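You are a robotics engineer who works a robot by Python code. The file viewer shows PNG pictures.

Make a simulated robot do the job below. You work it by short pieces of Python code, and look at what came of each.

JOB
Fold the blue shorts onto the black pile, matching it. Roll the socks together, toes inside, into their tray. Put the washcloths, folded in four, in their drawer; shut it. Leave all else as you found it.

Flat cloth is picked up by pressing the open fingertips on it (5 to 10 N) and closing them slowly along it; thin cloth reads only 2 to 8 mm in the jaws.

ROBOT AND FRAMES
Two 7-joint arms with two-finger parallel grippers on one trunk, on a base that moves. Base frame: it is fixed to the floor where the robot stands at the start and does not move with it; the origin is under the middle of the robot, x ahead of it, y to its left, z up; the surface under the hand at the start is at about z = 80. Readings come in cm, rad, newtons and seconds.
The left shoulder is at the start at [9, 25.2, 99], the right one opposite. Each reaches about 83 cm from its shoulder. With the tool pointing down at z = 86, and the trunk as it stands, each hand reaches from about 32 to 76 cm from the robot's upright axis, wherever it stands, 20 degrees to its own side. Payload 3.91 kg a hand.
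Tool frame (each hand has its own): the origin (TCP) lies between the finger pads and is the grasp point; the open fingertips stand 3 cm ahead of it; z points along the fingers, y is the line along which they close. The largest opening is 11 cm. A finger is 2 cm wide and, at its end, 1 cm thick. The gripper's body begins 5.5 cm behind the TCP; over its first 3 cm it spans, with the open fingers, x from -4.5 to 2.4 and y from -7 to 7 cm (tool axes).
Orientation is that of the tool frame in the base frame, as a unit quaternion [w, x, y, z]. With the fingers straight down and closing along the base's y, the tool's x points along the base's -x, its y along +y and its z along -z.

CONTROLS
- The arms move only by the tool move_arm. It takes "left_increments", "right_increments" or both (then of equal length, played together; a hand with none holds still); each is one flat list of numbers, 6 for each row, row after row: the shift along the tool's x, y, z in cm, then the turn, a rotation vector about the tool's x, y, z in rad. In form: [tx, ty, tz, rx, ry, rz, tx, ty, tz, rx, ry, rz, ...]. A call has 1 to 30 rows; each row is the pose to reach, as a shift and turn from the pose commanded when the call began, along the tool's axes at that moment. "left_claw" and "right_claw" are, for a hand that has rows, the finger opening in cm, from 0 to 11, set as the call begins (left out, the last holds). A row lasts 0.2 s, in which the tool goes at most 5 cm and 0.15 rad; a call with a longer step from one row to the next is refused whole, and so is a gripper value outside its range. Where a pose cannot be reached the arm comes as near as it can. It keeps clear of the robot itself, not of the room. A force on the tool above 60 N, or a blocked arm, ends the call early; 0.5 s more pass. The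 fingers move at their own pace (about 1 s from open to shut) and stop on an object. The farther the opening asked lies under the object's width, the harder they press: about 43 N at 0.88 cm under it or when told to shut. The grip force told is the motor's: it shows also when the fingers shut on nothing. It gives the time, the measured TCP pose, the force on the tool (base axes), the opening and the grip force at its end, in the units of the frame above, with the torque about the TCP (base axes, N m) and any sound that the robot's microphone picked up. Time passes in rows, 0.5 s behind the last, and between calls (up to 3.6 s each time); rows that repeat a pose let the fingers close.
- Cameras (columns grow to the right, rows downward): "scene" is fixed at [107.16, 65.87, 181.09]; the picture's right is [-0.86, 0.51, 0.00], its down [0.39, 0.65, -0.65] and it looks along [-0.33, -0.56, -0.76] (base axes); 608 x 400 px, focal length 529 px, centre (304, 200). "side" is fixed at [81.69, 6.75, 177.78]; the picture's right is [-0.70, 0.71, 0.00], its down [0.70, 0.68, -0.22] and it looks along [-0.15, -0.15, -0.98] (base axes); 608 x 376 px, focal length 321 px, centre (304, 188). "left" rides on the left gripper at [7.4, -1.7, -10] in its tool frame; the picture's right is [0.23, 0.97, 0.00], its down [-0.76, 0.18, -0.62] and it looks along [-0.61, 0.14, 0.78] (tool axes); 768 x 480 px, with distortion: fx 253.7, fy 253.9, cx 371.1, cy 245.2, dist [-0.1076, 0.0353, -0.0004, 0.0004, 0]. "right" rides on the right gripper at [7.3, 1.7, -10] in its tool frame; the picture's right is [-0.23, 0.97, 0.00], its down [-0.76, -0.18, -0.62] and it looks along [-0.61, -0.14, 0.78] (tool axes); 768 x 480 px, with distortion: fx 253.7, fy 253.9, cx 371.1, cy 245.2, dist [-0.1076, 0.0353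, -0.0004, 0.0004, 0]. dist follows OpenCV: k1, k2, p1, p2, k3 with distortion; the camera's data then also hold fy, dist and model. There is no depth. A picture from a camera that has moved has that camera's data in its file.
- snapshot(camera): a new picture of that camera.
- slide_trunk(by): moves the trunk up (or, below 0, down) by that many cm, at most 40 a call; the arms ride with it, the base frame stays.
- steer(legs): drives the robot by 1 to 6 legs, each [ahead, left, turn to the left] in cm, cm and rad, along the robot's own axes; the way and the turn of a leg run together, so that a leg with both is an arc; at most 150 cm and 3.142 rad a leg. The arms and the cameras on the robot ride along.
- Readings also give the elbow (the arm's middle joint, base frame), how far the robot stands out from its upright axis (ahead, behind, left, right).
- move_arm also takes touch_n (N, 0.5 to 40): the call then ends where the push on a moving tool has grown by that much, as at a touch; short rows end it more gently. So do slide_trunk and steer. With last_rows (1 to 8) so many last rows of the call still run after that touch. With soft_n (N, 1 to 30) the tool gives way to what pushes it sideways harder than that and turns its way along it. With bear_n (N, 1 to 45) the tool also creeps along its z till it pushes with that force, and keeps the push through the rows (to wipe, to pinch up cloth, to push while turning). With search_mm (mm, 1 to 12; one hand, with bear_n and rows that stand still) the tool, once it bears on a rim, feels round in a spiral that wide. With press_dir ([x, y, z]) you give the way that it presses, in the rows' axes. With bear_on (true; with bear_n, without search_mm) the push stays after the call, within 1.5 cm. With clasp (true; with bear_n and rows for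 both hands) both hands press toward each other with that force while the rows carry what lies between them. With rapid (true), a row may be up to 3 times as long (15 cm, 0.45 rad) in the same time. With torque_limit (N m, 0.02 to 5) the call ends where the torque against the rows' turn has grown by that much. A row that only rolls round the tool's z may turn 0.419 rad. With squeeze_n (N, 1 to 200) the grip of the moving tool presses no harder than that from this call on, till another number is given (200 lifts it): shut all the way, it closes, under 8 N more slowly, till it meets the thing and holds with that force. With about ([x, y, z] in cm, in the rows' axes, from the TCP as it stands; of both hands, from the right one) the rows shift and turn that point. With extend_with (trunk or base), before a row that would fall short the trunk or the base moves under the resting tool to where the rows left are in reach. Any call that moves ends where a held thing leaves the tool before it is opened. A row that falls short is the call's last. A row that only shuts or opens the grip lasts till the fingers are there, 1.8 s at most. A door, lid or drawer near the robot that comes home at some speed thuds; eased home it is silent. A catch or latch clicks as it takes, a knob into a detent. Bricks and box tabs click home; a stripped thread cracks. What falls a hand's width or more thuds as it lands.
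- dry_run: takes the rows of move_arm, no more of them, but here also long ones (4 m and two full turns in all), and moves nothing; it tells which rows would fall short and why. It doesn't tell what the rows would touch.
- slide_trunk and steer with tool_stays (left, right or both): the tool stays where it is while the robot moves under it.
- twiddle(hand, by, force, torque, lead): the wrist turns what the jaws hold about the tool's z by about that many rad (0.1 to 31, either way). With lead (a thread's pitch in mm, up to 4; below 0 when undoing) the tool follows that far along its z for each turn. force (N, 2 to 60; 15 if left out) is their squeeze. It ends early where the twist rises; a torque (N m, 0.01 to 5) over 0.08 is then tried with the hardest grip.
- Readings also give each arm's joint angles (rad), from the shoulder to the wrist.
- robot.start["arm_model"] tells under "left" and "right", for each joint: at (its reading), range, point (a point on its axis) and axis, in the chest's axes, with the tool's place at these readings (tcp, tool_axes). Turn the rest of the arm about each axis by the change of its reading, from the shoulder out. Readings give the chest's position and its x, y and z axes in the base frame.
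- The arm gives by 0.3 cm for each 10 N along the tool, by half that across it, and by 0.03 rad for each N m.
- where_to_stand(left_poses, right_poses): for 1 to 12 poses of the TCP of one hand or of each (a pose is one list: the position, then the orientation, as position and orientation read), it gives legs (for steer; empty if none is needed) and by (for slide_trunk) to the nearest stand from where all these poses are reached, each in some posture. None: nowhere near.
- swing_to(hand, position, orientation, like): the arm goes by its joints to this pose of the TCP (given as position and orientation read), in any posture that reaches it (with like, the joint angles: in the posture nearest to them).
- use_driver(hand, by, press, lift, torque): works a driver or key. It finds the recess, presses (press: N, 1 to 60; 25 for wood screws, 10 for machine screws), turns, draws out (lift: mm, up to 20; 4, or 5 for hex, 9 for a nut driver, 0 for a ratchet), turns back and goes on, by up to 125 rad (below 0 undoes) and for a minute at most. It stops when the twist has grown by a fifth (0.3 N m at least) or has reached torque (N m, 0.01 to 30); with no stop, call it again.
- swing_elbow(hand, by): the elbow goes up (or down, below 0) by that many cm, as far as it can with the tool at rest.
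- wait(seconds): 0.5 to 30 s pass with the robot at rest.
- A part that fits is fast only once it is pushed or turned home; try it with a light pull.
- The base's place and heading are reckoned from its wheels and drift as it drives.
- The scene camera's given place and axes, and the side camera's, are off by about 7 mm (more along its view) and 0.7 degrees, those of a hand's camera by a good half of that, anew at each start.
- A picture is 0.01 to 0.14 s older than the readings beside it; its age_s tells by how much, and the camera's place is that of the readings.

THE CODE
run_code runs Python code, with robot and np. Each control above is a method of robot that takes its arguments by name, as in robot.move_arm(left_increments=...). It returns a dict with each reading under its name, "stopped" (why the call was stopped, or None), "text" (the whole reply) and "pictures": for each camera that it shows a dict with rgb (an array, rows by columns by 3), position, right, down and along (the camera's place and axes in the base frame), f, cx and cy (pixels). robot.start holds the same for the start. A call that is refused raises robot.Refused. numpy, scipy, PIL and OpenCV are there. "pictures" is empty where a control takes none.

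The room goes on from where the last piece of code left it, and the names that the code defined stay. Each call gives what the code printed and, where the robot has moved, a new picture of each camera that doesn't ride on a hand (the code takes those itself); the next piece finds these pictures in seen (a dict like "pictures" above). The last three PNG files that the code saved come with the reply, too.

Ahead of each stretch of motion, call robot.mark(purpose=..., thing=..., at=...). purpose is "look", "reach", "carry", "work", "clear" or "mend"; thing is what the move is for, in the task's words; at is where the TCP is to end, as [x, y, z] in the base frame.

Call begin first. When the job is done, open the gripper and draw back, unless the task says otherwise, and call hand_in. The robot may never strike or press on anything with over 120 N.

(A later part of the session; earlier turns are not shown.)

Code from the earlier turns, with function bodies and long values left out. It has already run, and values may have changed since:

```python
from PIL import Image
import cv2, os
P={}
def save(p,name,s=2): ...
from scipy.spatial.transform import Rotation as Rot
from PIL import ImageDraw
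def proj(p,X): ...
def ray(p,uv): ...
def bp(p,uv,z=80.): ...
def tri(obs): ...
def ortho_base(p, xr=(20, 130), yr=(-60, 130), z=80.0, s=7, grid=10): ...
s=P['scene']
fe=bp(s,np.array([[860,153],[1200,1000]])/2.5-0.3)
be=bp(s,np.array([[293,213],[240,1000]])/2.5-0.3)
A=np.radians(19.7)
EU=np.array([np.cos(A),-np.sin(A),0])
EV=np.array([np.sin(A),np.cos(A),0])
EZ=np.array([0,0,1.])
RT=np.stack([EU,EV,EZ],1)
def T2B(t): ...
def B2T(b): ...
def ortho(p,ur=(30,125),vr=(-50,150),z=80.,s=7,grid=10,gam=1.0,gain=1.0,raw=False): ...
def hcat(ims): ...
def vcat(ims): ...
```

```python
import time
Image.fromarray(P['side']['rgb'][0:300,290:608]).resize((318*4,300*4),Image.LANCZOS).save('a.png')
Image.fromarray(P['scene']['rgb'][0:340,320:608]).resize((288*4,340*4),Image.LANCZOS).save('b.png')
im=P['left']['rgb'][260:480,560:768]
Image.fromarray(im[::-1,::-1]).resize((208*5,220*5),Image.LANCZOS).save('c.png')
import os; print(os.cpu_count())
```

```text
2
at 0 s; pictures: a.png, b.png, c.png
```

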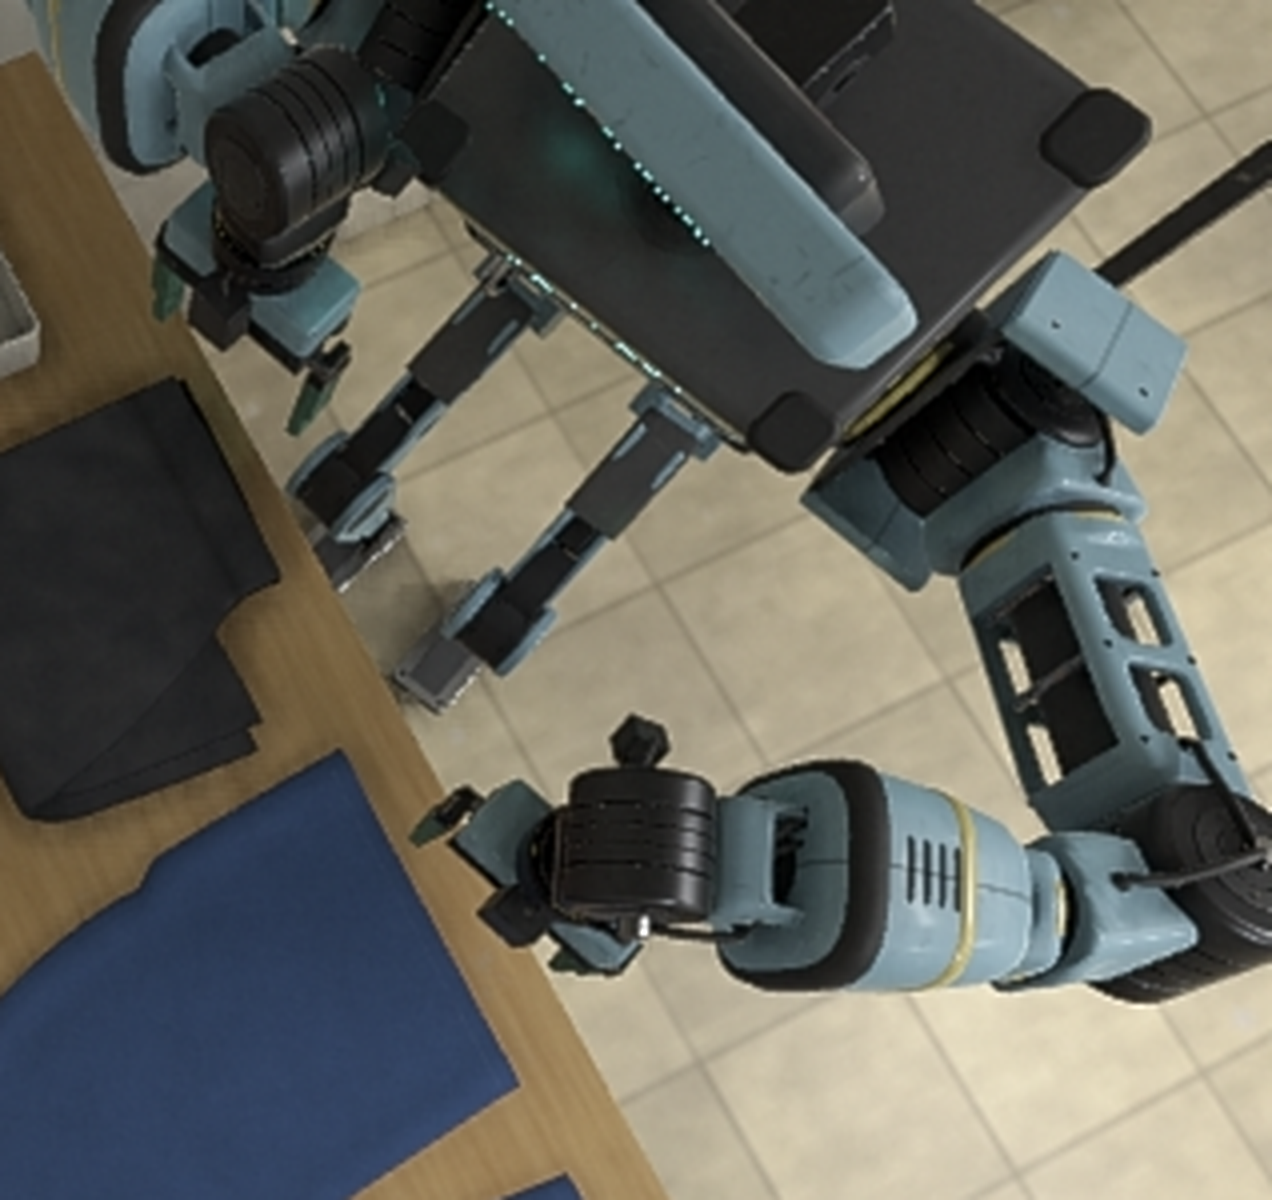

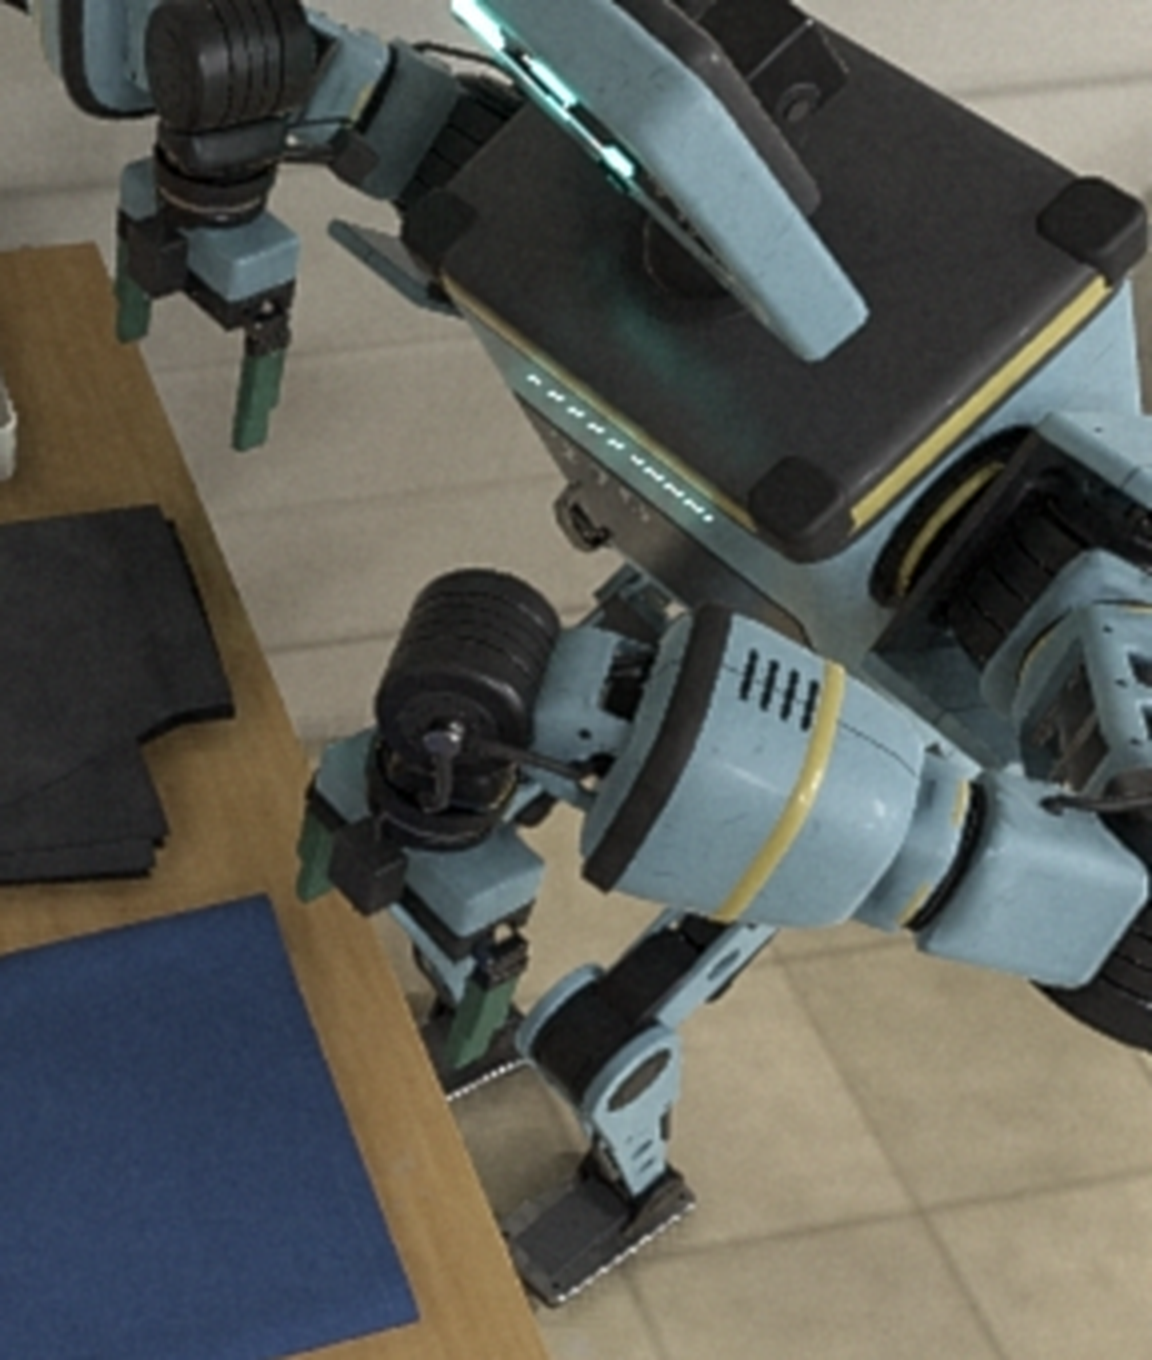

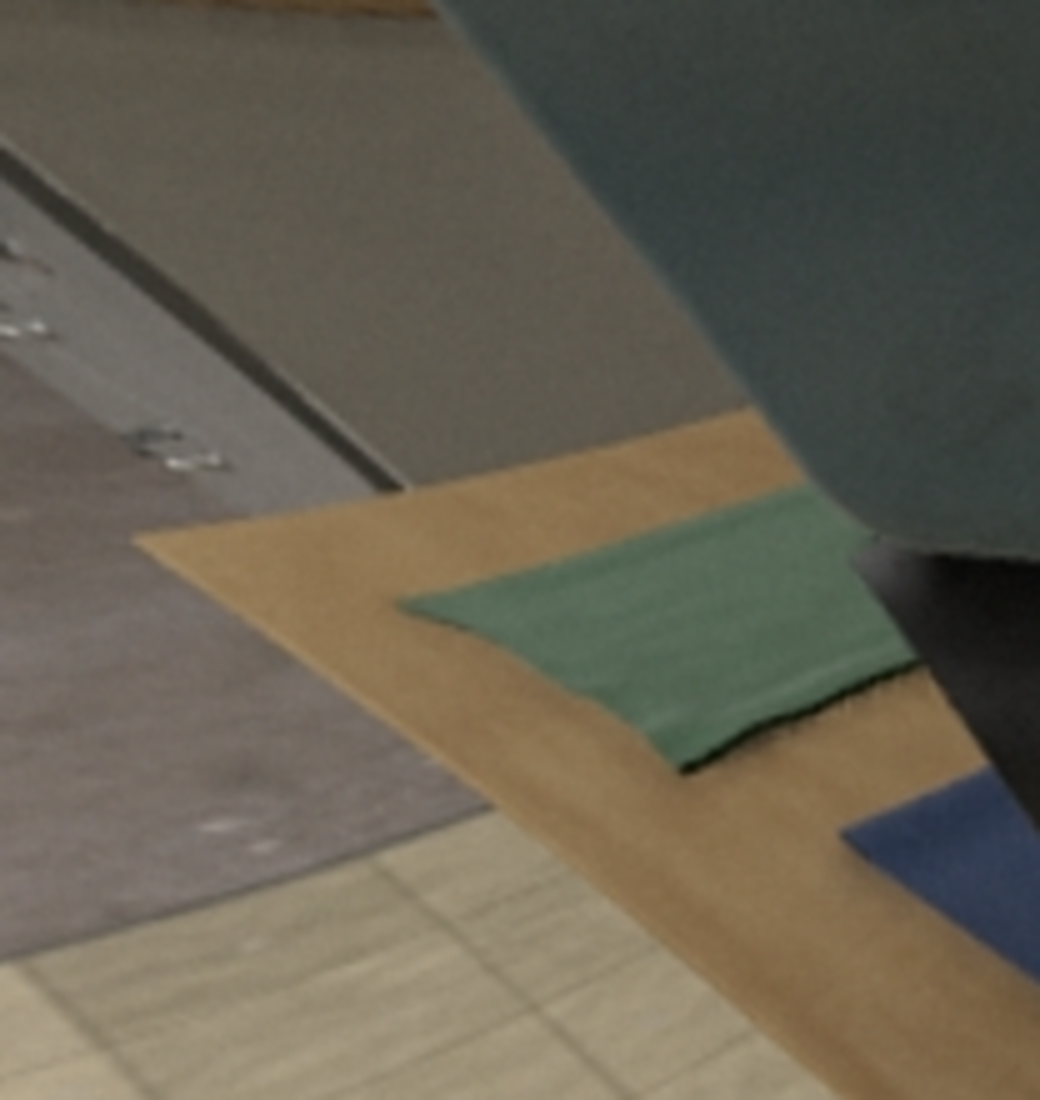

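```python
sa=lambda x,y:(290+x/4-0.375,y/4-0.375)
sb=lambda x,y:(320+x/4-0.375,y/4-0.375)
for n,a,b in [('knee L',(485,650),(560,1060)),('toe L outer',(435,712),(550,1305)),('chest corner L',(790,440),(795,505)),('chest corner R',(430,140),(435,225)),('head corner',(865,365),(815,360))]:
    X,e=tri([(P['side'],sa(*a)),(P['scene'],sb(*b))]); print(n,X.round(1),e)
print('toe on floor',bp(P['side'],[sa(435,712)],0),bp(P['scene'],[sb(550,1305)],0))
# drawer handle in right cam
print(B2T(bp(P['right'],np.array([[738,75],[922,100],[725,125],[915,152]])/2,72)))
print(B2T(bp(P['right'],np.array([[738,75],[922,100],[725,125],[915,152]])/2,66)))
print('left TCP in table',B2T(robot.start['left_position']),'right',B2T(robot.start['right_position']))
im=P['right']['rgb'][0:110,320:500]
Image.fromarray(np.clip(im[::-1,::-1]*1.5,0,255).astype(np.uint8)).resize((180*6,110*6),Image.LANCZOS).save('c.png')
```

```text
knee L [18.4 11.5 41.7] [array([ 0.9, -0.4]), array([-1.4,  0.5])]
toe L outer [ 9.  14.2 -4.4] [array([ 1.4, -0.6]), array([-2.3,  0.6])]
chest corner L [ 22.2  14.4 102.8] [array([ 2.8, -1.5]), array([-2.9,  1.7])]
chest corner R [ 22.1 -16.2 103.1] [array([ 1.5, -1.1]), array([-1.6,  0.9])]
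head corner [ 23.8  13.5 112.9] [array([ 2.1, -1.2]), array([-2. ,  1.3])]
toe on floor [[11.61555741 13.6892243   0.        ]] [[10.47665223 15.66983917  0.        ]]
[[33.96099393 -1.0357949  72.        ]
 [33.77192782 11.23466891 72.        ]
 [36.83125949 -1.60331719 72.        ]
 [36.7803514  11.66240377 72.        ]]
[[33.70915316 -1.06862557 66.        ]
 [33.49225593 13.00808905 66.        ]
 [37.00193083 -1.71968893 66.        ]
 [36.94352891 13.49878782 66.        ]]
left TCP in table [42.92062467 38.33188331 94.9       ] right [ 43.16260819   0.15923022 102.78      ]
at 0 s; pictures: c.png
```

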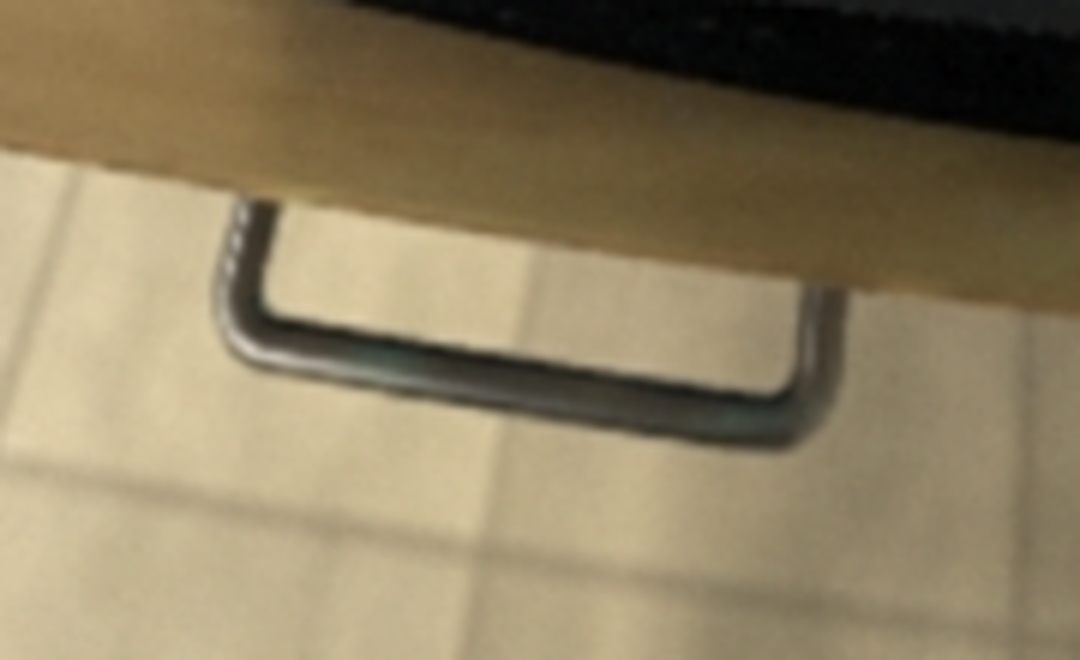

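```python
def q2R(q): return Rot.from_quat([q[1],q[2],q[3],q[0]]).as_matrix()
def R2q(R): x,y,z,w=Rot.from_matrix(R).as_quat(); return [w,x,y,z]
S=dict(robot.start)
def pose(h,st=None):
    st=st or S
    return np.array(st[h+'_position'],float), q2R(st[h+'_orientation'])
def tipview(p,h,st=None,box=(200,120,560,330),s=4):
    st=st or S
    pos,R=pose(h,st); o=st[h+'_opening']/2
    im=np.clip(p['rgb'][box[1]:box[3],box[0]:box[2]]*1.8,0,255).astype(np.uint8)
    I=Image.fromarray(im).resize(((box[2]-box[0])*s,(box[3]-box[1])*s),Image.BICUBIC); D=ImageDraw.Draw(I)
    for sg in (-1,1):
        for x in (-1,1):
            for y in (o,o+1):
                a=proj(p,pos+R@np.array([x,sg*y,3.])); a=(a-box[:2]+.5)*s
                D.ellipse([a[0]-2,a[1]-2,a[0]+2,a[1]+2],fill=(255,0,0))
                a=proj(p,pos+R@np.array([x,sg*y,0.])); a=(a-box[:2]+.5)*s
                D.ellipse([a[0]-2,a[1]-2,a[0]+2,a[1]+2],fill=(255,255,0))
    return I
tipview(P['left'],'left').save('a.png'); tipview(P['right'],'right').save('b.png')
for h in ('left','right'):
    pos,R=pose(h); p=P[h]
    print(h,R.T@(p['position']-pos),R.T@p['right'],R.T@p['down'],R.T@p['along'])
```

```text
left [  7.36686443  -1.83449722 -10.0696439 ] [ 2.29860187e-01  9.73146720e-01 -5.79972720e-04] [-0.75990818  0.17916932 -0.62481616] [-0.60800551  0.14404695  0.78065363]
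right [ 7.36653581  1.64040191 -9.98499533] [-2.25411047e-01  9.74227730e-01  9.72942379e-05] [-0.76166558 -0.1761146  -0.62355568] [-0.60759494 -0.14065715  0.78177902]
at 0 s; pictures: a.png, b.png
```

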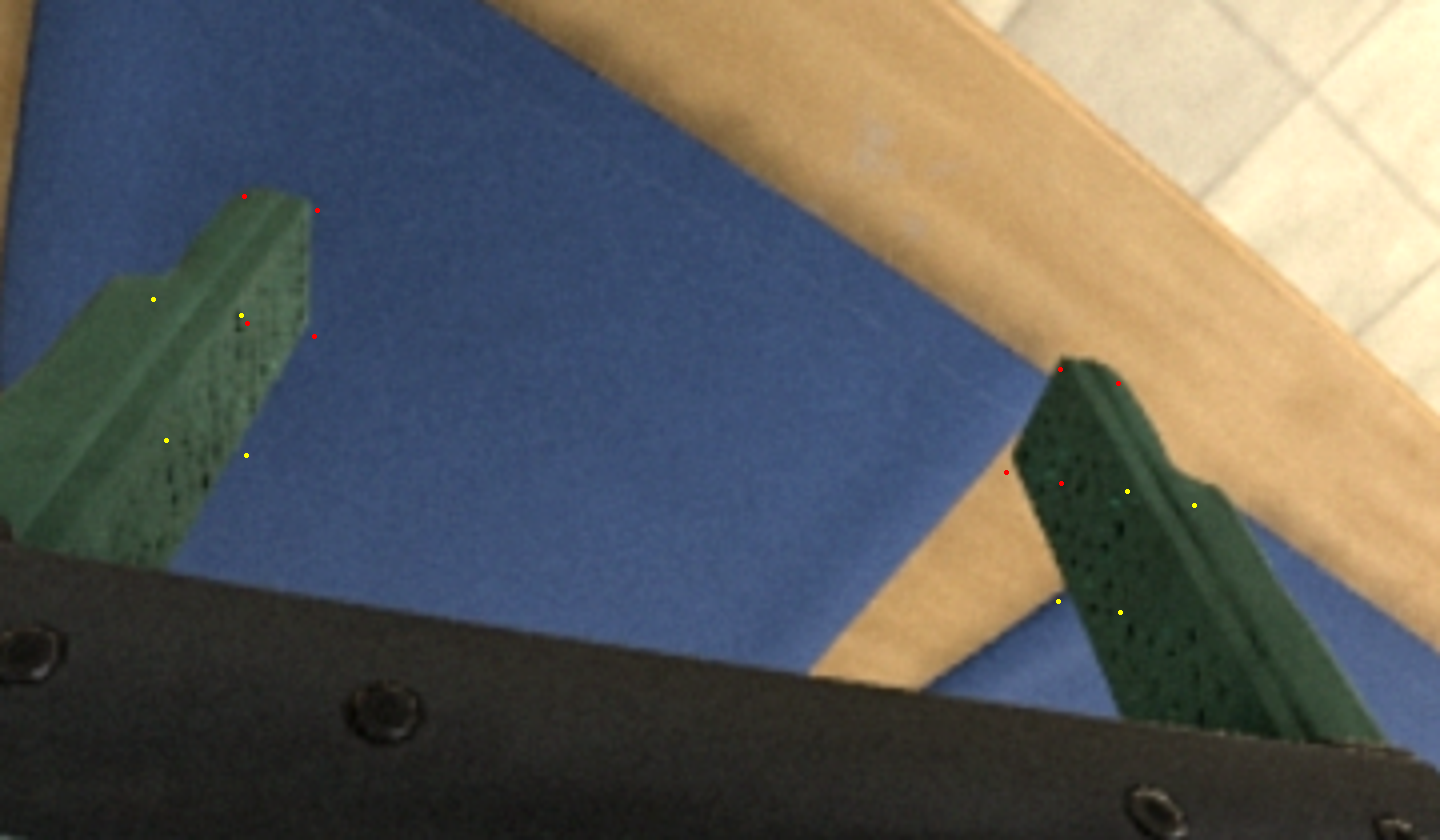

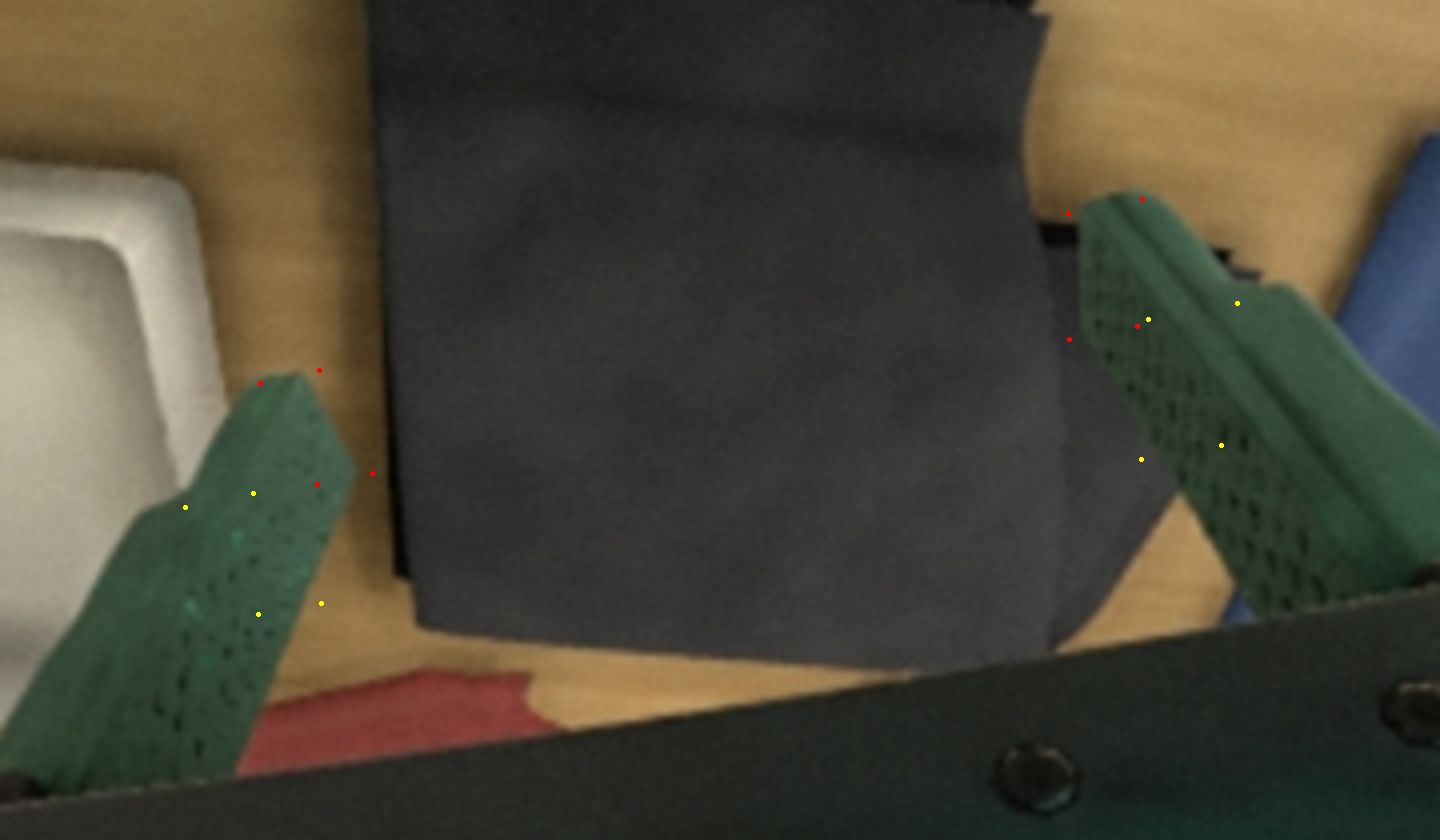

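```python
from scipy.optimize import least_squares
from scipy.spatial.transform import Slerp
AM={h:{k:np.array(v) for k,v in robot.start['arm_model'][h].items()} for h in ('left','right')}
def rod(a,t):
    K=np.array([[0,-a[2],a[1]],[a[2],0,-a[0]],[-a[1],a[0],0]]); return np.eye(3)+np.sin(t)*K+(1-np.cos(t))*K@K
for h in AM:
    AM[h]['axis']=AM[h]['axis']/np.linalg.norm(AM[h]['axis'],axis=1,keepdims=True)
def fk_chest(h,q):
    m=AM[h]; R=np.eye(3); t=np.zeros(3); pts=[]; ax=[]
    for i in range(7):
        pts.append(R@m['point'][i]+t); ax.append(R@m['axis'][i])
        Ri=rod(m['axis'][i],q[i]-m['at'][i]); ti=m['point'][i]-Ri@m['point'][i]
        t=R@ti+t; R=R@Ri
    return R@m['tcp']+t, R@m['tool_axes'].T, np.array(pts), np.array(ax)
def chest(st=None):
    st=st or S
    return np.array(st['chest position']), np.array(st['chest axes']).T
def fk(h,q,ch=None):
    c,Rc=ch or chest(); p,R,pts,ax=fk_chest(h,q)
    return Rc@p+c, Rc@R, pts@Rc.T+c, ax@Rc.T
for h in AM:
    p,R,pts,ax=fk(h,S[h+'_joint angles']); print(h,p.round(2),S[h+'_position'],R.round(3),pts.round(1))
def ik(h,p,R,q0,ch=None,it=60):
    q=np.array(q0,float); lo,hi=AM[h]['range'].T
    for k in range(it):
        pp,RR,pts,ax=fk(h,q,ch)
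        e=np.r_[(p-pp)/20,Rot.from_matrix(R@RR.T).as_rotvec()]
        if np.linalg.norm(e)<1e-4: break
        J=np.r_[np.cross(ax,pp-pts).T/20,ax.T]
        n=np.linalg.norm(e); e=e*min(1,0.4/n)
        w=np.ones(7)
        for _ in range(3):
            Jw=J*w; dq=w*(Jw.T@np.linalg.solve(Jw@Jw.T+1e-3*np.eye(6),e))
            bad=((q+dq<lo+.03)|(q+dq>hi-.03))&(w>0)
            if not bad.any(): break
            w[bad]=0
        q=np.clip(q+dq,lo+.03,hi-.03)
    pp,RR,pts,ax=fk(h,q,ch)
    return q,np.linalg.norm(p-pp),np.linalg.norm(Rot.from_matrix(R@RR.T).as_rotvec())
R0=np.diag([-1.,1,-1])
def Rz(a): return Rot.from_rotvec([0,0,a]).as_matrix()
def rows_for(h,poses,st=None,ref=None):
    p0,Rr=ref if ref is not None else pose(h,st); out=[]
    for p,R in poses:
        out+=list(Rr.T@(np.array(p)-p0))+list(Rot.from_matrix(Rr.T@R).as_rotvec())
    return [float(x) for x in out]
# test dry_run's reply
r=robot.dry_run(left_increments=rows_for('left',[((33,0,83),Rz(-A)@R0)]),right_increments=rows_for('right',[((75,-8,83),Rz(-A)@R0)]))
print(r)
```

```text
left [53.34 21.66 94.85] [53.33, 21.62, 94.9] [[-1.    -0.001 -0.006]
 [-0.001  1.     0.003]
 [ 0.006  0.003 -1.   ]] [[  9.   18.2  99. ]
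 [  9.   25.2  99. ]
 [ 15.8  31.8 102.1]
 [ 33.8  45.  109.5]
 [ 41.6  38.7 111.6]
 [ 53.5  21.6 113.8]
 [ 53.4  21.6 108.3]]
right [ 40.67 -14.39 102.74] [40.69, -14.4, 102.78] [[-1.     0.003  0.001]
 [ 0.003  1.     0.005]
 [-0.001  0.005 -1.   ]] [[  9.  -18.2  99. ]
 [  9.  -25.2  99. ]
 [ 15.7 -31.3 103.1]
 [ 32.9 -43.3 113.7]
 [ 37.1 -34.6 117.4]
 [ 40.7 -14.5 121.7]
 [ 40.7 -14.5 116.2]]
{'stopped': None, 'text': 'right hand would fall short: row 1 (row 1: the arm is stretched; short by 4.8 cm and 0.035 rad; no clear posture reaches the last pose from here; it does with the base 10.0 cm ahead and 0.0 to the left; it does with the tool turned by [0.227, -0.471, 0.0] rad about the base axes; with extend_with the robot looks for a place from which the rows are in reach)', 'right hand would fall short': 'row 1 (row 1: the arm is stretched; short by 4.8 cm and 0.035 rad; no clear posture reaches the last pose from here; it does with the base 10.0 cm ahead and 0.0 to the left; it does with the tool turned by [0.227, -0.471, 0.0] rad about the base axes; with extend_with the robot looks for a place from which the rows are in reach)', 'pictures': {}}
at 0 s; pictures: scene, side
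```

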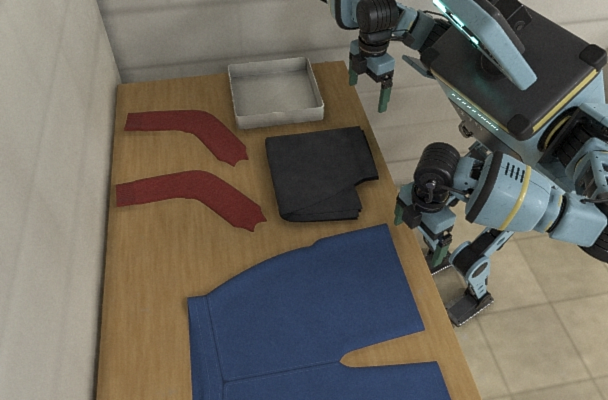

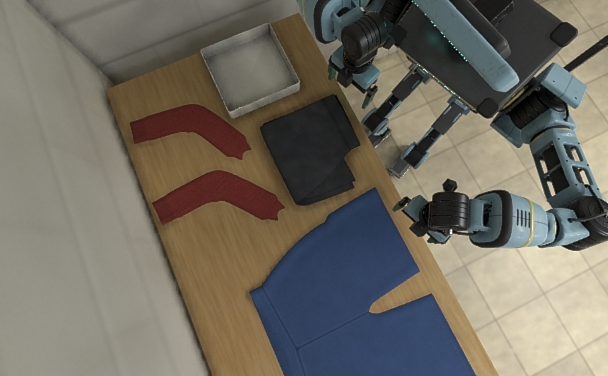

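```python
def Rt(yaw=0.,lean_v=0.,lean_u=0.):
    """tool orientation in TABLE frame. yaw about up (deg; 0 = closing along v, camera toward the robot).
    lean_v: wrist displaced toward +v (deg); lean_u: wrist displaced toward +u."""
    L=Rot.from_rotvec(np.radians([-lean_v,0,0])).as_matrix()@Rot.from_rotvec(np.radians([0,lean_u,0])).as_matrix()
    return L@Rz(np.radians(yaw))@R0
def tcp_from_tip(tip,R): return np.array(tip,float)-3*R[:,2]
def stand_now(st=None):
    st=st or S; x,y,hd=st['robot x, y, heading']; t=B2T([x,y,0]); return t[0],t[1],np.degrees(hd+A)
def hypo(pT,RTm,stand):
    """table pose seen from a supposed stand -> base pose with the same relation to the robot as it is now"""
    u0,v0,d=stand; x,y,hd=S['robot x, y, heading']
    M=Rz(hd)@Rz(-np.radians(d))
    return M@(np.array(pT)-[u0,v0,0])+[x,y,0], M@RTm
def dry(L=None,Rr=None,stands=None,short=True):
    kw={}
    for h,path in (('left',L),('right',Rr)):
        if path is None: continue
        ps=[hypo(p,R,(stands[i] if isinstance(stands,list) else (stands or stand_now()))) for i,(p,R) in enumerate(path)]
        kw[h+'_increments']=rows_for(h,ps)
    try: r=robot.dry_run(**kw)
    except robot.Refused as e: return 'REFUSED '+str(e)
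    t=r['text']
    return t
t0=time.time()
for x,y in [(33,0),(30,0),(28,0),(33,-8),(33,-15),(30,-10),(30,10),(27,10),(25,20),(25,40)]:
    print((x,y),dry(L=[((x,y,83),Rt(-20)),((x,y,83),Rt(-20))],Rr=[((70,-15,83),Rt(-20))]*2,stands=(0,0,0))[:260])
print(time.time()-t0)
```

```text
(33, 0) every row is in reach
(30, 0) every row is in reach
(28, 0) every row is in reach
(33, -8) every row is in reach
(33, -15) every row is in reach
(30, -10) every row is in reach
(30, 10) every row is in reach
(27, 10) left hand would fall short: row 1, 2 (row 1: joint 4 at its end (1 is at the shoulder); short by 3.5 cm and 0.035 rad; the last pose is in reach with the trunk moved by 10.0 cm; with extend_with the robot looks for a place from which the rows are in reach)
(25, 20) left hand would fall short: row 1, 2 (row 1: joint 4 at its end (1 is at the shoulder); short by 8.8 cm and 0.105 rad; the last pose is in reach with the trunk moved by 20.0 cm; with extend_with the robot looks for a place from which the rows are in reach)
(25, 40) left hand would fall short: row 1, 2 (row 1: joint 4 at its end (1 is at the shoulder); short by 7.9 cm and 0.07 rad; the last pose is in reach with the trunk moved by -15.0 cm; with extend_with the robot looks for a place from which the rows are in reach)
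1.2062954902648926
at 0 s; pictures: scene, side
```

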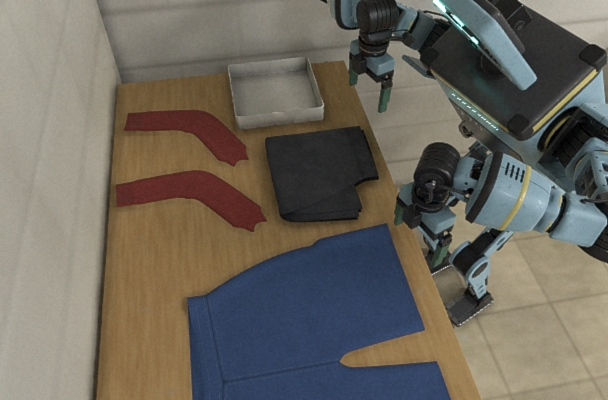

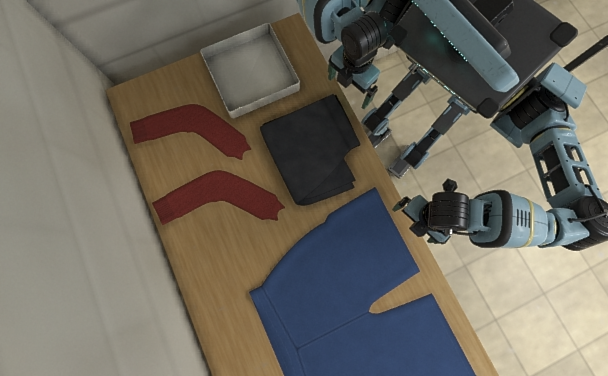

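```python
for x,y in [(26,-5),(24,-5),(20,-5),(28,-15),(33,-22),(38,-28)]:
    print((x,y),dry(L=[((x,y,83),Rt(-20))],Rr=[((70,-15,83),Rt(-20))],stands=(0,0,0))[:200])
print('both same place',dry(L=[((55,0,83),Rt(0))],Rr=[((55,-3,83),Rt(0))],stands=(0,0,0))[:300])
ok=lambda s:s.startswith('every')
def fold1_poses(f,lean):
    # f 0..1 along the fold
    tri_=1-abs(2*f-1)
    n=(47.5,27+57*f,80+27*tri_); fa=(90.5,38+35*f,80+16*tri_)
    Rn=Rt(0,lean*f,0); Rf=Rt(0,lean*f,-12)
    return (tcp_from_tip(n,Rn),Rn),(tcp_from_tip(fa,Rf),Rf)
for d in (0,10,20,30):
  for u0 in (17,21):
    print('delta',d,'u0',u0)
    for f in (0,.25,.5,.75,1):
        n,fa=fold1_poses(f,40)
        v=[v0 for v0 in range(0,101,4) if ok(dry(L=[n],Rr=[fa],stands=(u0,v0,d)))]
        print('  f',f,v)
```

```text
(26, -5) left hand would fall short: row 1 (row 1: the arm would meet the robot's body; short by 2.2 cm and 0.017 rad; the last pose is in reach with the trunk moved by 5.0 cm; with extend_with the robot looks
(24, -5) left hand would fall short: row 1 (row 1: the arm would meet the robot's body; short by 6.0 cm and 0.052 rad; the last pose is in reach with the trunk moved by 5.0 cm; with extend_with the robot looks
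(20, -5) left hand would fall short: row 1 (row 1: the arm would meet the robot's body; short by 12.8 cm and 0.087 rad; the last pose is in reach with the trunk moved by 10.0 cm; with extend_with the robot loo
(28, -15) left hand would fall short: row 1 (row 1: the arm would meet the robot's body; short by 1.1 cm and 0.0 rad; the last pose is in reach with the trunk moved by 5.0 cm; with extend_with the robot looks f
(33, -22) left hand would fall short: row 1 (row 1: the arm would meet the robot's body; short by 7.2 cm and 0.052 rad; no clear posture reaches the last pose from here; it does with the base 0.0 cm ahead and -
(38, -28) left hand would fall short: row 1 (row 1: the arm would meet the robot's body; short by 13.2 cm and 0.087 rad; no clear posture reaches the last pose from here; it does with the base 0.0 cm ahead and 
both same place left hand would fall short: row 1 (row 1: the arm would meet the other arm; short by 2.2 cm and 0.0 rad; another posture of the arm reaches the last pose; with extend_with the robot looks for a place from which the rows are in reach)
right hand would fall short: row 1 (row 1: the arm would meet the 
delta 0 u0 17
  f 0 []
  f 0.25 []
  f 0.5 []
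  f 0.75 []
  f 1 [92, 96, 100]
delta 0 u0 21
  f 0 []
  f 0.25 []
  f 0.5 []
  f 0.75 []
  f 1 [92, 96, 100]
delta 10 u0 17
  f 0 [32, 36]
  f 0.25 [44, 48]
  f 0.5 []
  f 0.75 [68]
  f 1 [80, 84, 88, 92, 96, 100]
delta 10 u0 21
  f 0 []
  f 0.25 []
  f 0.5 []
  f 0.75 []
  f 1 [88, 92, 96]
delta 20 u0 17
  f 0 [24, 28]
  f 0.25 [36, 40]
  f 0.5 []
  f 0.75 [60, 64, 68]
  f 1 [72, 76, 80, 84, 88, 92, 96, 100]
delta 20 u0 21
  f 0 [16, 20]
  f 0.25 []
  f 0.5 []
  f 0.75 [56]
  f 1 [68, 72, 76, 80, 84, 88]
delta 30 u0 17
  f 0 [16, 20, 24]
  f 0.25 [28, 32, 36]
  f 0.5 []
  f 0.75 [52, 56, 60, 64, 68]
  f 1 [64, 68, 72, 76, 80, 84, 88, 92]
delta 30 u0 21
  f 0 [12, 16]
  f 0.25 [24, 28, 32]
  f 0.5 []
  f 0.75 [48, 52, 56, 60]
  f 1 [60, 64, 68, 72, 76, 80, 84, 88]
at 0 s; pictures: scene, side
```

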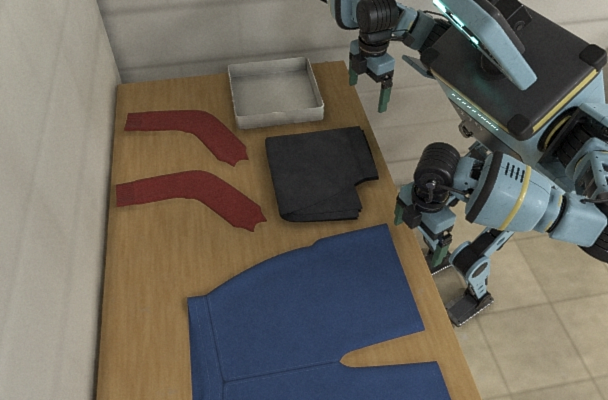

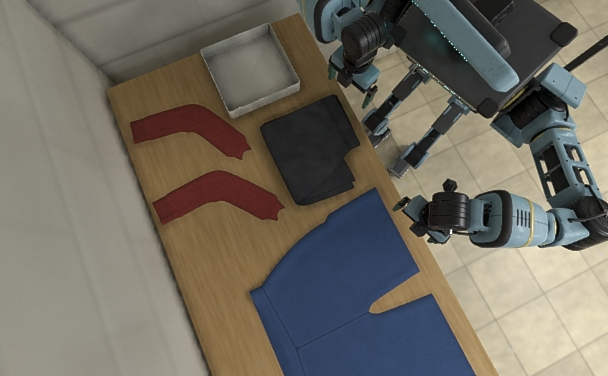

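```python
import re
def brief(s):
    if ok(s): return 'ok'
    return ' | '.join(l[:5]+' '+re.sub(r'; (no clear|the last|another|with ext|it does).*','',l.split('short: ',1)[-1]) for l in s.split('\n'))
for v0 in (28,36,44,52):
    n,fa=fold1_poses(.5,40); print(v0,brief(dry(L=[n],Rr=[fa],stands=(17,v0,30))))
def f1(f,lean=40,lu_far=-25,lu_near=0):
    tri_=1-abs(2*f-1)
    n=(47.5,27+57*f,80+27*tri_); fa=(90.5,38+35*f,80+16*tri_)
    Rn=Rt(0,lean*f,lu_near); Rf=Rt(0,lean*f,lu_far)
    return (tcp_from_tip(n,Rn),Rn),(tcp_from_tip(fa,Rf),Rf)
for d in (25,35,45):
  for u0 in (11,15):
    print('delta',d,'u0',u0)
    for f in (0,.2,.35,.5,.75,1):
        n,fa=f1(f,lu_far=-22 if f==0 else -32)
        v=[v0 for v0 in range(0,101,4) if ok(dry(L=[n],Rr=[fa],stands=(u0,v0,d)))]
        print('  f',f,v)
```

```text
28 right row 1 (row 1: the arm would meet the robot's body; short by 9.6 cm and 0.157 rad
36 left  row 1 (row 1: the arm would meet the robot's body; short by 3.0 cm and 0.07 rad | right row 1 (row 1: the arm is stretched; short by 4.1 cm and 0.07 rad
44 left  row 1 (row 1: the arm would meet the robot's body; short by 7.3 cm and 0.122 rad
52 left  row 1 (row 1: the arm would meet the robot's body; short by 12.1 cm and 0.175 rad
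delta 25 u0 11
  f 0 [20, 24]
  f 0.2 [28, 32, 36, 40]
  f 0.35 [36, 40, 44, 48, 52]
  f 0.5 [44]
  f 0.75 [52, 56, 60, 64, 68, 72, 76, 80]
  f 1 [64, 68, 72, 76, 80, 84, 88, 92, 96, 100]
delta 25 u0 15
  f 0 [16, 20, 24, 28]
  f 0.2 [24, 28, 32]
  f 0.35 [32, 36, 40, 44]
  f 0.5 []
  f 0.75 [48, 52, 56, 60, 64, 68, 72]
  f 1 [60, 64, 68, 72, 76, 80, 84, 88, 92, 96, 100]
delta 35 u0 11
  f 0 [16, 20]
  f 0.2 [20, 24, 28, 32]
  f 0.35 [28, 32, 36, 40, 44]
  f 0.5 [36, 40, 44]
  f 0.75 [48, 52, 56, 60, 64, 68, 72]
  f 1 [56, 60, 64, 68, 72, 76, 80, 84, 88, 92]
delta 35 u0 15
  f 0 [12, 16, 20]
  f 0.2 [16, 20, 24, 28]
  f 0.35 [24, 28, 32, 36, 40, 44]
  f 0.5 [32, 36]
  f 0.75 [44, 48, 52, 56, 60, 64, 68]
  f 1 [56, 60, 64, 68, 72, 76, 80, 84, 88, 92]
delta 45 u0 11
  f 0 [8, 12]
  f 0.2 [16, 20, 24]
  f 0.35 [24, 28, 32, 36]
  f 0.5 [32, 36, 40, 44]
  f 0.75 [40, 44, 48, 52, 56, 60, 64]
  f 1 [52, 56, 60, 64, 68, 72, 76, 80, 84]
delta 45 u0 15
  f 0 [4, 8, 12, 16]
  f 0.2 [12, 16, 20, 24, 28]
  f 0.35 [20, 24, 28, 32, 36, 40]
  f 0.5 [28, 32, 36]
  f 0.75 [36, 40, 44, 48, 52, 56, 60, 64]
  f 1 [48, 52, 56, 60, 64, 68, 72, 76, 80, 84, 88]
at 0 s; pictures: scene, side
```

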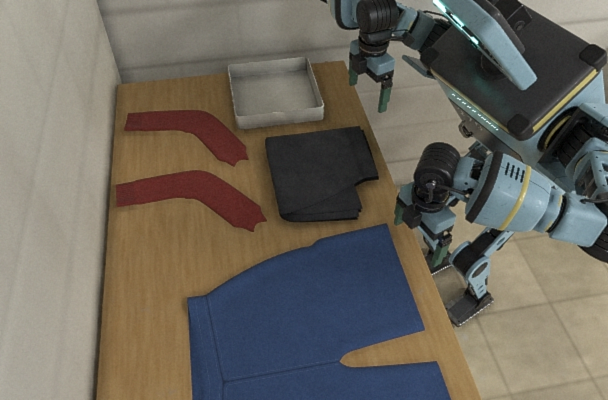

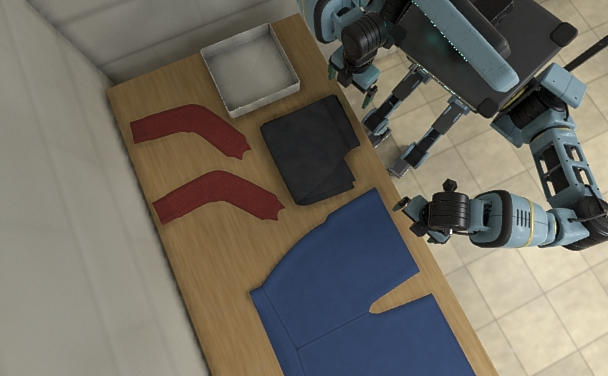

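```python
A=np.radians(20.1)
EU=np.array([np.cos(A),-np.sin(A),0]); EV=np.array([np.sin(A),np.cos(A),0]); RT=np.stack([EU,EV,EZ],1)
def avg_snap(c,n=4):
    ps=[robot.snapshot(camera=c)['pictures'][c] for _ in range(n)]
    p=dict(ps[-1]); p['rgb']=np.mean([q['rgb'].astype(float) for q in ps],0).round().astype(np.uint8); return p
P0=dict(P)
def crops(items,half=16,s=8,gain=1.6,cols=6):
    ims=[]
    for name,p,uv in items:
        x,y=int(round(uv[0])),int(round(uv[1]))
        pad=np.pad(p['rgb'],((half+50,)*2,(half+50,)*2,(0,0)))
        c=pad[y+50:y+50+2*half+1,x+50:x+50+2*half+1]
        I=Image.fromarray(np.clip(c*gain,0,255).astype(np.uint8)).resize(((2*half+1)*s,)*2,Image.BICUBIC); D=ImageDraw.Draw(I)
        cx,cy=(uv[0]-x+half+.5)*s,(uv[1]-y+half+.5)*s
        D.line([cx-6,cy,cx+6,cy],fill=(0,255,0)); D.line([cx,cy-6,cx,cy+6],fill=(0,255,0)); D.text((2,2),name,fill=(255,255,0)); D.rectangle([0,0,I.width-1,I.height-1],outline=(255,255,255))
        ims.append(I)
    return vcat([hcat(ims[i:i+cols]) for i in range(0,len(ims),cols)])
c25=lambda x,y:(x/2.5-.3,y/2.5-.3); c2=lambda x,y:(x/2-.25,y/2-.25)
A_old=np.radians(19.7)
def from_o(p,u,v,z=80): return tuple(proj(p,np.array([u*np.cos(A_old)+v*np.sin(A_old),-u*np.sin(A_old)+v*np.cos(A_old),z])))
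sd=P0['side']; so=lambda x,y:from_o(sd,120-y/9,110-x/9)
F={'hemR':{'scene':c25(967,559),'side':so(777,675),'left':c2(440,116),'right':c2(1113,308)},
 'hemRi':{'scene':c25(1062,824),'side':so(522,672),'right':c2(1497,352)},
 'hemLi':{'scene':c25(1092,903),'side':so(461,671)},
 'crotch':{'scene':c25(848,903),'side':so(493,501),'right':c2(1287,546)},
 'waistR':{'scene':c25(468,744),'side':so(673,241)},
 'cuffA1':{'scene':c25(291,517),'side':so(937,98)},
 'cuffA2':{'scene':c25(290,463),'side':so(1009,94),},
 'cuffB2':{'scene':c25(320,283),'side':so(1264,118)},
 'toeA2':{'scene':c25(668,552),'side':so(835,421),'left':c2(254,491)},
 'toeB2':{'scene':c25(621,399),'side':so(1031,405),'right':c2(666,576)},
 'tabFR':{'scene':c25(861,152),'side':so(1386,729)},
 'tabBR':{'scene':c25(293,213),'side':so(1396,87)}}
items=[(k+' '+c,P0[c],uv) for k,d in F.items() for c,uv in d.items()]
crops(items,half=12,s=8,cols=8).save('a.png')
```

```text
at 0 s; pictures: a.png
```

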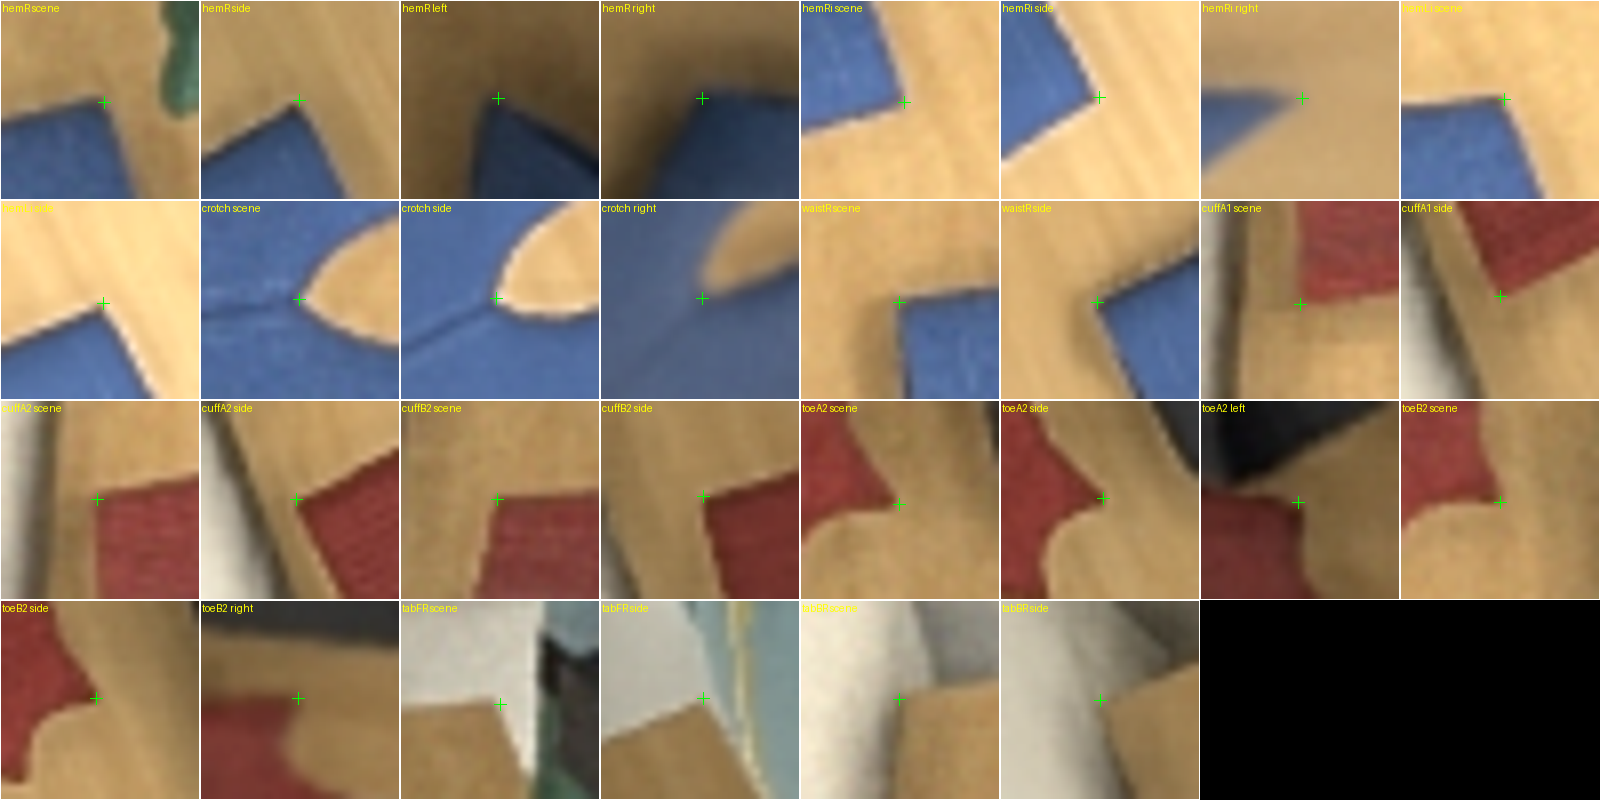

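```python
F['hemR']['right']=tuple(np.array(F['hemR']['right'])+[0.3,-0.6]); F['toeA2']['left']=tuple(np.array(F['toeA2']['left'])+[0.6,0.6]); F['crotch']['right']=tuple(np.array(F['crotch']['right'])+[0,-0.6])
CORR={c:np.zeros(6) for c in P0}
def fix(p,c,x=None):
    x=CORR[c] if x is None else x
    M=np.stack([p['right'],p['down'],p['along']],1); U_,_,V_=np.linalg.svd(M); M=U_@V_
    q=dict(p); q['position']=np.array(p['position'])+M@x[:3]; M2=M@Rot.from_rotvec(x[3:]).as_matrix()
    q['right'],q['down'],q['along']=M2.T; return q
tv=lambda x,y:(200+x/4-.5,120+y/4-.5)
fixed_obs=[]
pl,Rl=pose('left',robot.start); pr,Rr_=pose('right',robot.start)
for t,uv in [((1,-5.5,3),tv(312,200)),((-1,-5.5,3),tv(309,322)),((1,5.5,3),tv(1062,357)),((-1,5.5,3),tv(1013,457))]: fixed_obs.append(('left',pl+Rl@np.array(t),uv,2.))
for t,uv in [((1,-5.5,3),tv(303,372)),((-1,-5.5,3),tv(354,468)),((1,5.5,3),tv(1080,203)),((-1,5.5,3),tv(1081,325))]: fixed_obs.append(('right',pr+Rr_@np.array(t),uv,2.))
for pp,RR,t,uv in [(pr,Rr_,(-1,-5.5,3),sb(128,342)),(pr,Rr_,(-1,6.5,3),sb(243,449)),(pl,Rl,(-1,-5.5,3),sb(310,899)),(pl,Rl,(-1,6.5,3),sb(460,1066))]: fixed_obs.append(('scene',pp+RR@np.array(t),uv,1.8))
for pp,RR,t,uv in [(pr,Rr_,(-1,-5.5,3),sa(165,318)),(pr,Rr_,(-1,6.5,3),sa(293,432)),(pl,Rl,(-1,-6.5,3),sa(412,838)),(pl,Rl,(-1,5.5,3),sa(555,965))]: fixed_obs.append(('side',pp+RR@np.array(t),uv,1.8))
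names=list(F); cams=['scene','side','left','right']
x0=np.r_[np.zeros(24),80.,np.concatenate([bp(P0['side'],[F[n]['side']])[0,:2] for n in names])]
def res(x):
    r=[]; C={c:fix(P0[c],c,x[6*i:6*i+6]) for i,c in enumerate(cams)}
    for i,c in enumerate(cams):
        sp,sr=(0.6,0.008) if i<2 else (0.35,0.006)
        r+=list(x[6*i:6*i+3]/sp)+list(x[6*i+3:6*i+6]/sr)
    r.append((x[24]-80)/1.0)
    for j,n in enumerate(names):
        X=np.r_[x[25+2*j:27+2*j],x[24]+(0 if n.startswith('tab') else 0.25)]
        for c,uv in F[n].items(): r+=list((proj(C[c],X)-uv)/(0.6 if c in('scene','side') else 1.0))
    for c,X,uv,sg in fixed_obs: r+=list((proj(C[c],X)-uv)/sg)
    return np.array(r)
sol=least_squares(res,x0); x=sol.x
print('z',x[24]); print(np.round(x[:24].reshape(4,6),3)); print(np.round(sol.fun[25:],1))
for i,c in enumerate(cams): CORR[c]=x[6*i:6*i+6]
for j,n in enumerate(names): print(n,B2T(np.r_[x[25+2*j:27+2*j],80]).round(1))
PC={c:fix(P0[c],c) for c in cams}
zt=x[24]
vcat([hcat([ortho(PC[c],ur=(30,115),vr=(-48,95),z=zt+.2,s=6,gain=1.3) for c in cs]) for cs in (('scene','side'),('left','right'))]).save('a.png')
```

```text
z 80.15633076531326
[[-9.600e-02  1.510e-01  1.432e+00  6.000e-03  5.000e-03  2.000e-03]
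 [ 8.120e-01 -1.550e-01  3.450e-01  2.000e-03  9.000e-03  3.000e-03]
 [ 4.700e-02  3.700e-02  2.060e-01 -1.000e-02 -0.000e+00 -1.000e-03]
 [ 1.840e-01 -1.230e-01  5.510e-01 -1.000e-02 -1.000e-02 -1.000e-03]]
[-0.5  0.3 -0.   0.2  1.1  0.1 -2.2 -1.4  0.4 -0.1 -0.3 -0.2  0.1  0.5
 -0.2 -0.4  0.4  0.4  0.2 -0.2  0.  -0.   0.2  0.7  0.   0.7 -0.3 -0.8
  0.2  0.6 -0.4 -0.5 -0.1 -0.7  0.3  0.6  0.5  0.  -0.5  0.2  0.1 -0.2
  0.8 -0.3 -0.4  1.1  0.1 -0.2  0.5 -0.2  0.   1.1 -0.8 -0.4  1.   0.1
  0.8 -0.4 -0.7  0.6 -0.5 -0.9 -0.3 -0.2  0.1 -0.2 -0.7  0.4  0.2 -1.
  0.9  0.3  0.4 -0.4  0.3  0.8 -0.1  0.6 -0.   0.7 -0.6  0.6 -0.9  0.
  0.2  0.5  0.9  0.7 -0.7 -0.7 -1.5 -0.9]
hemR [43.3 24.5 80. ]
hemRi [43.6 52.6 80. ]
hemLi [43.6 59.5 80. ]
crotch [62.5 55.8 80. ]
waistR [91.2 35.9 80. ]
cuffA1 [107.    6.9  80. ]
cuffA2 [107.4  -0.8  80. ]
cuffB2 [105.  -28.9  80. ]
toeA2 [71.3 18.1 80. ]
toeB2 [73.1 -3.5 80. ]
tabFR [ 37.3 -43.   80. ]
tabBR [108.5 -43.5  80. ]
at 0 s; pictures: a.png
```

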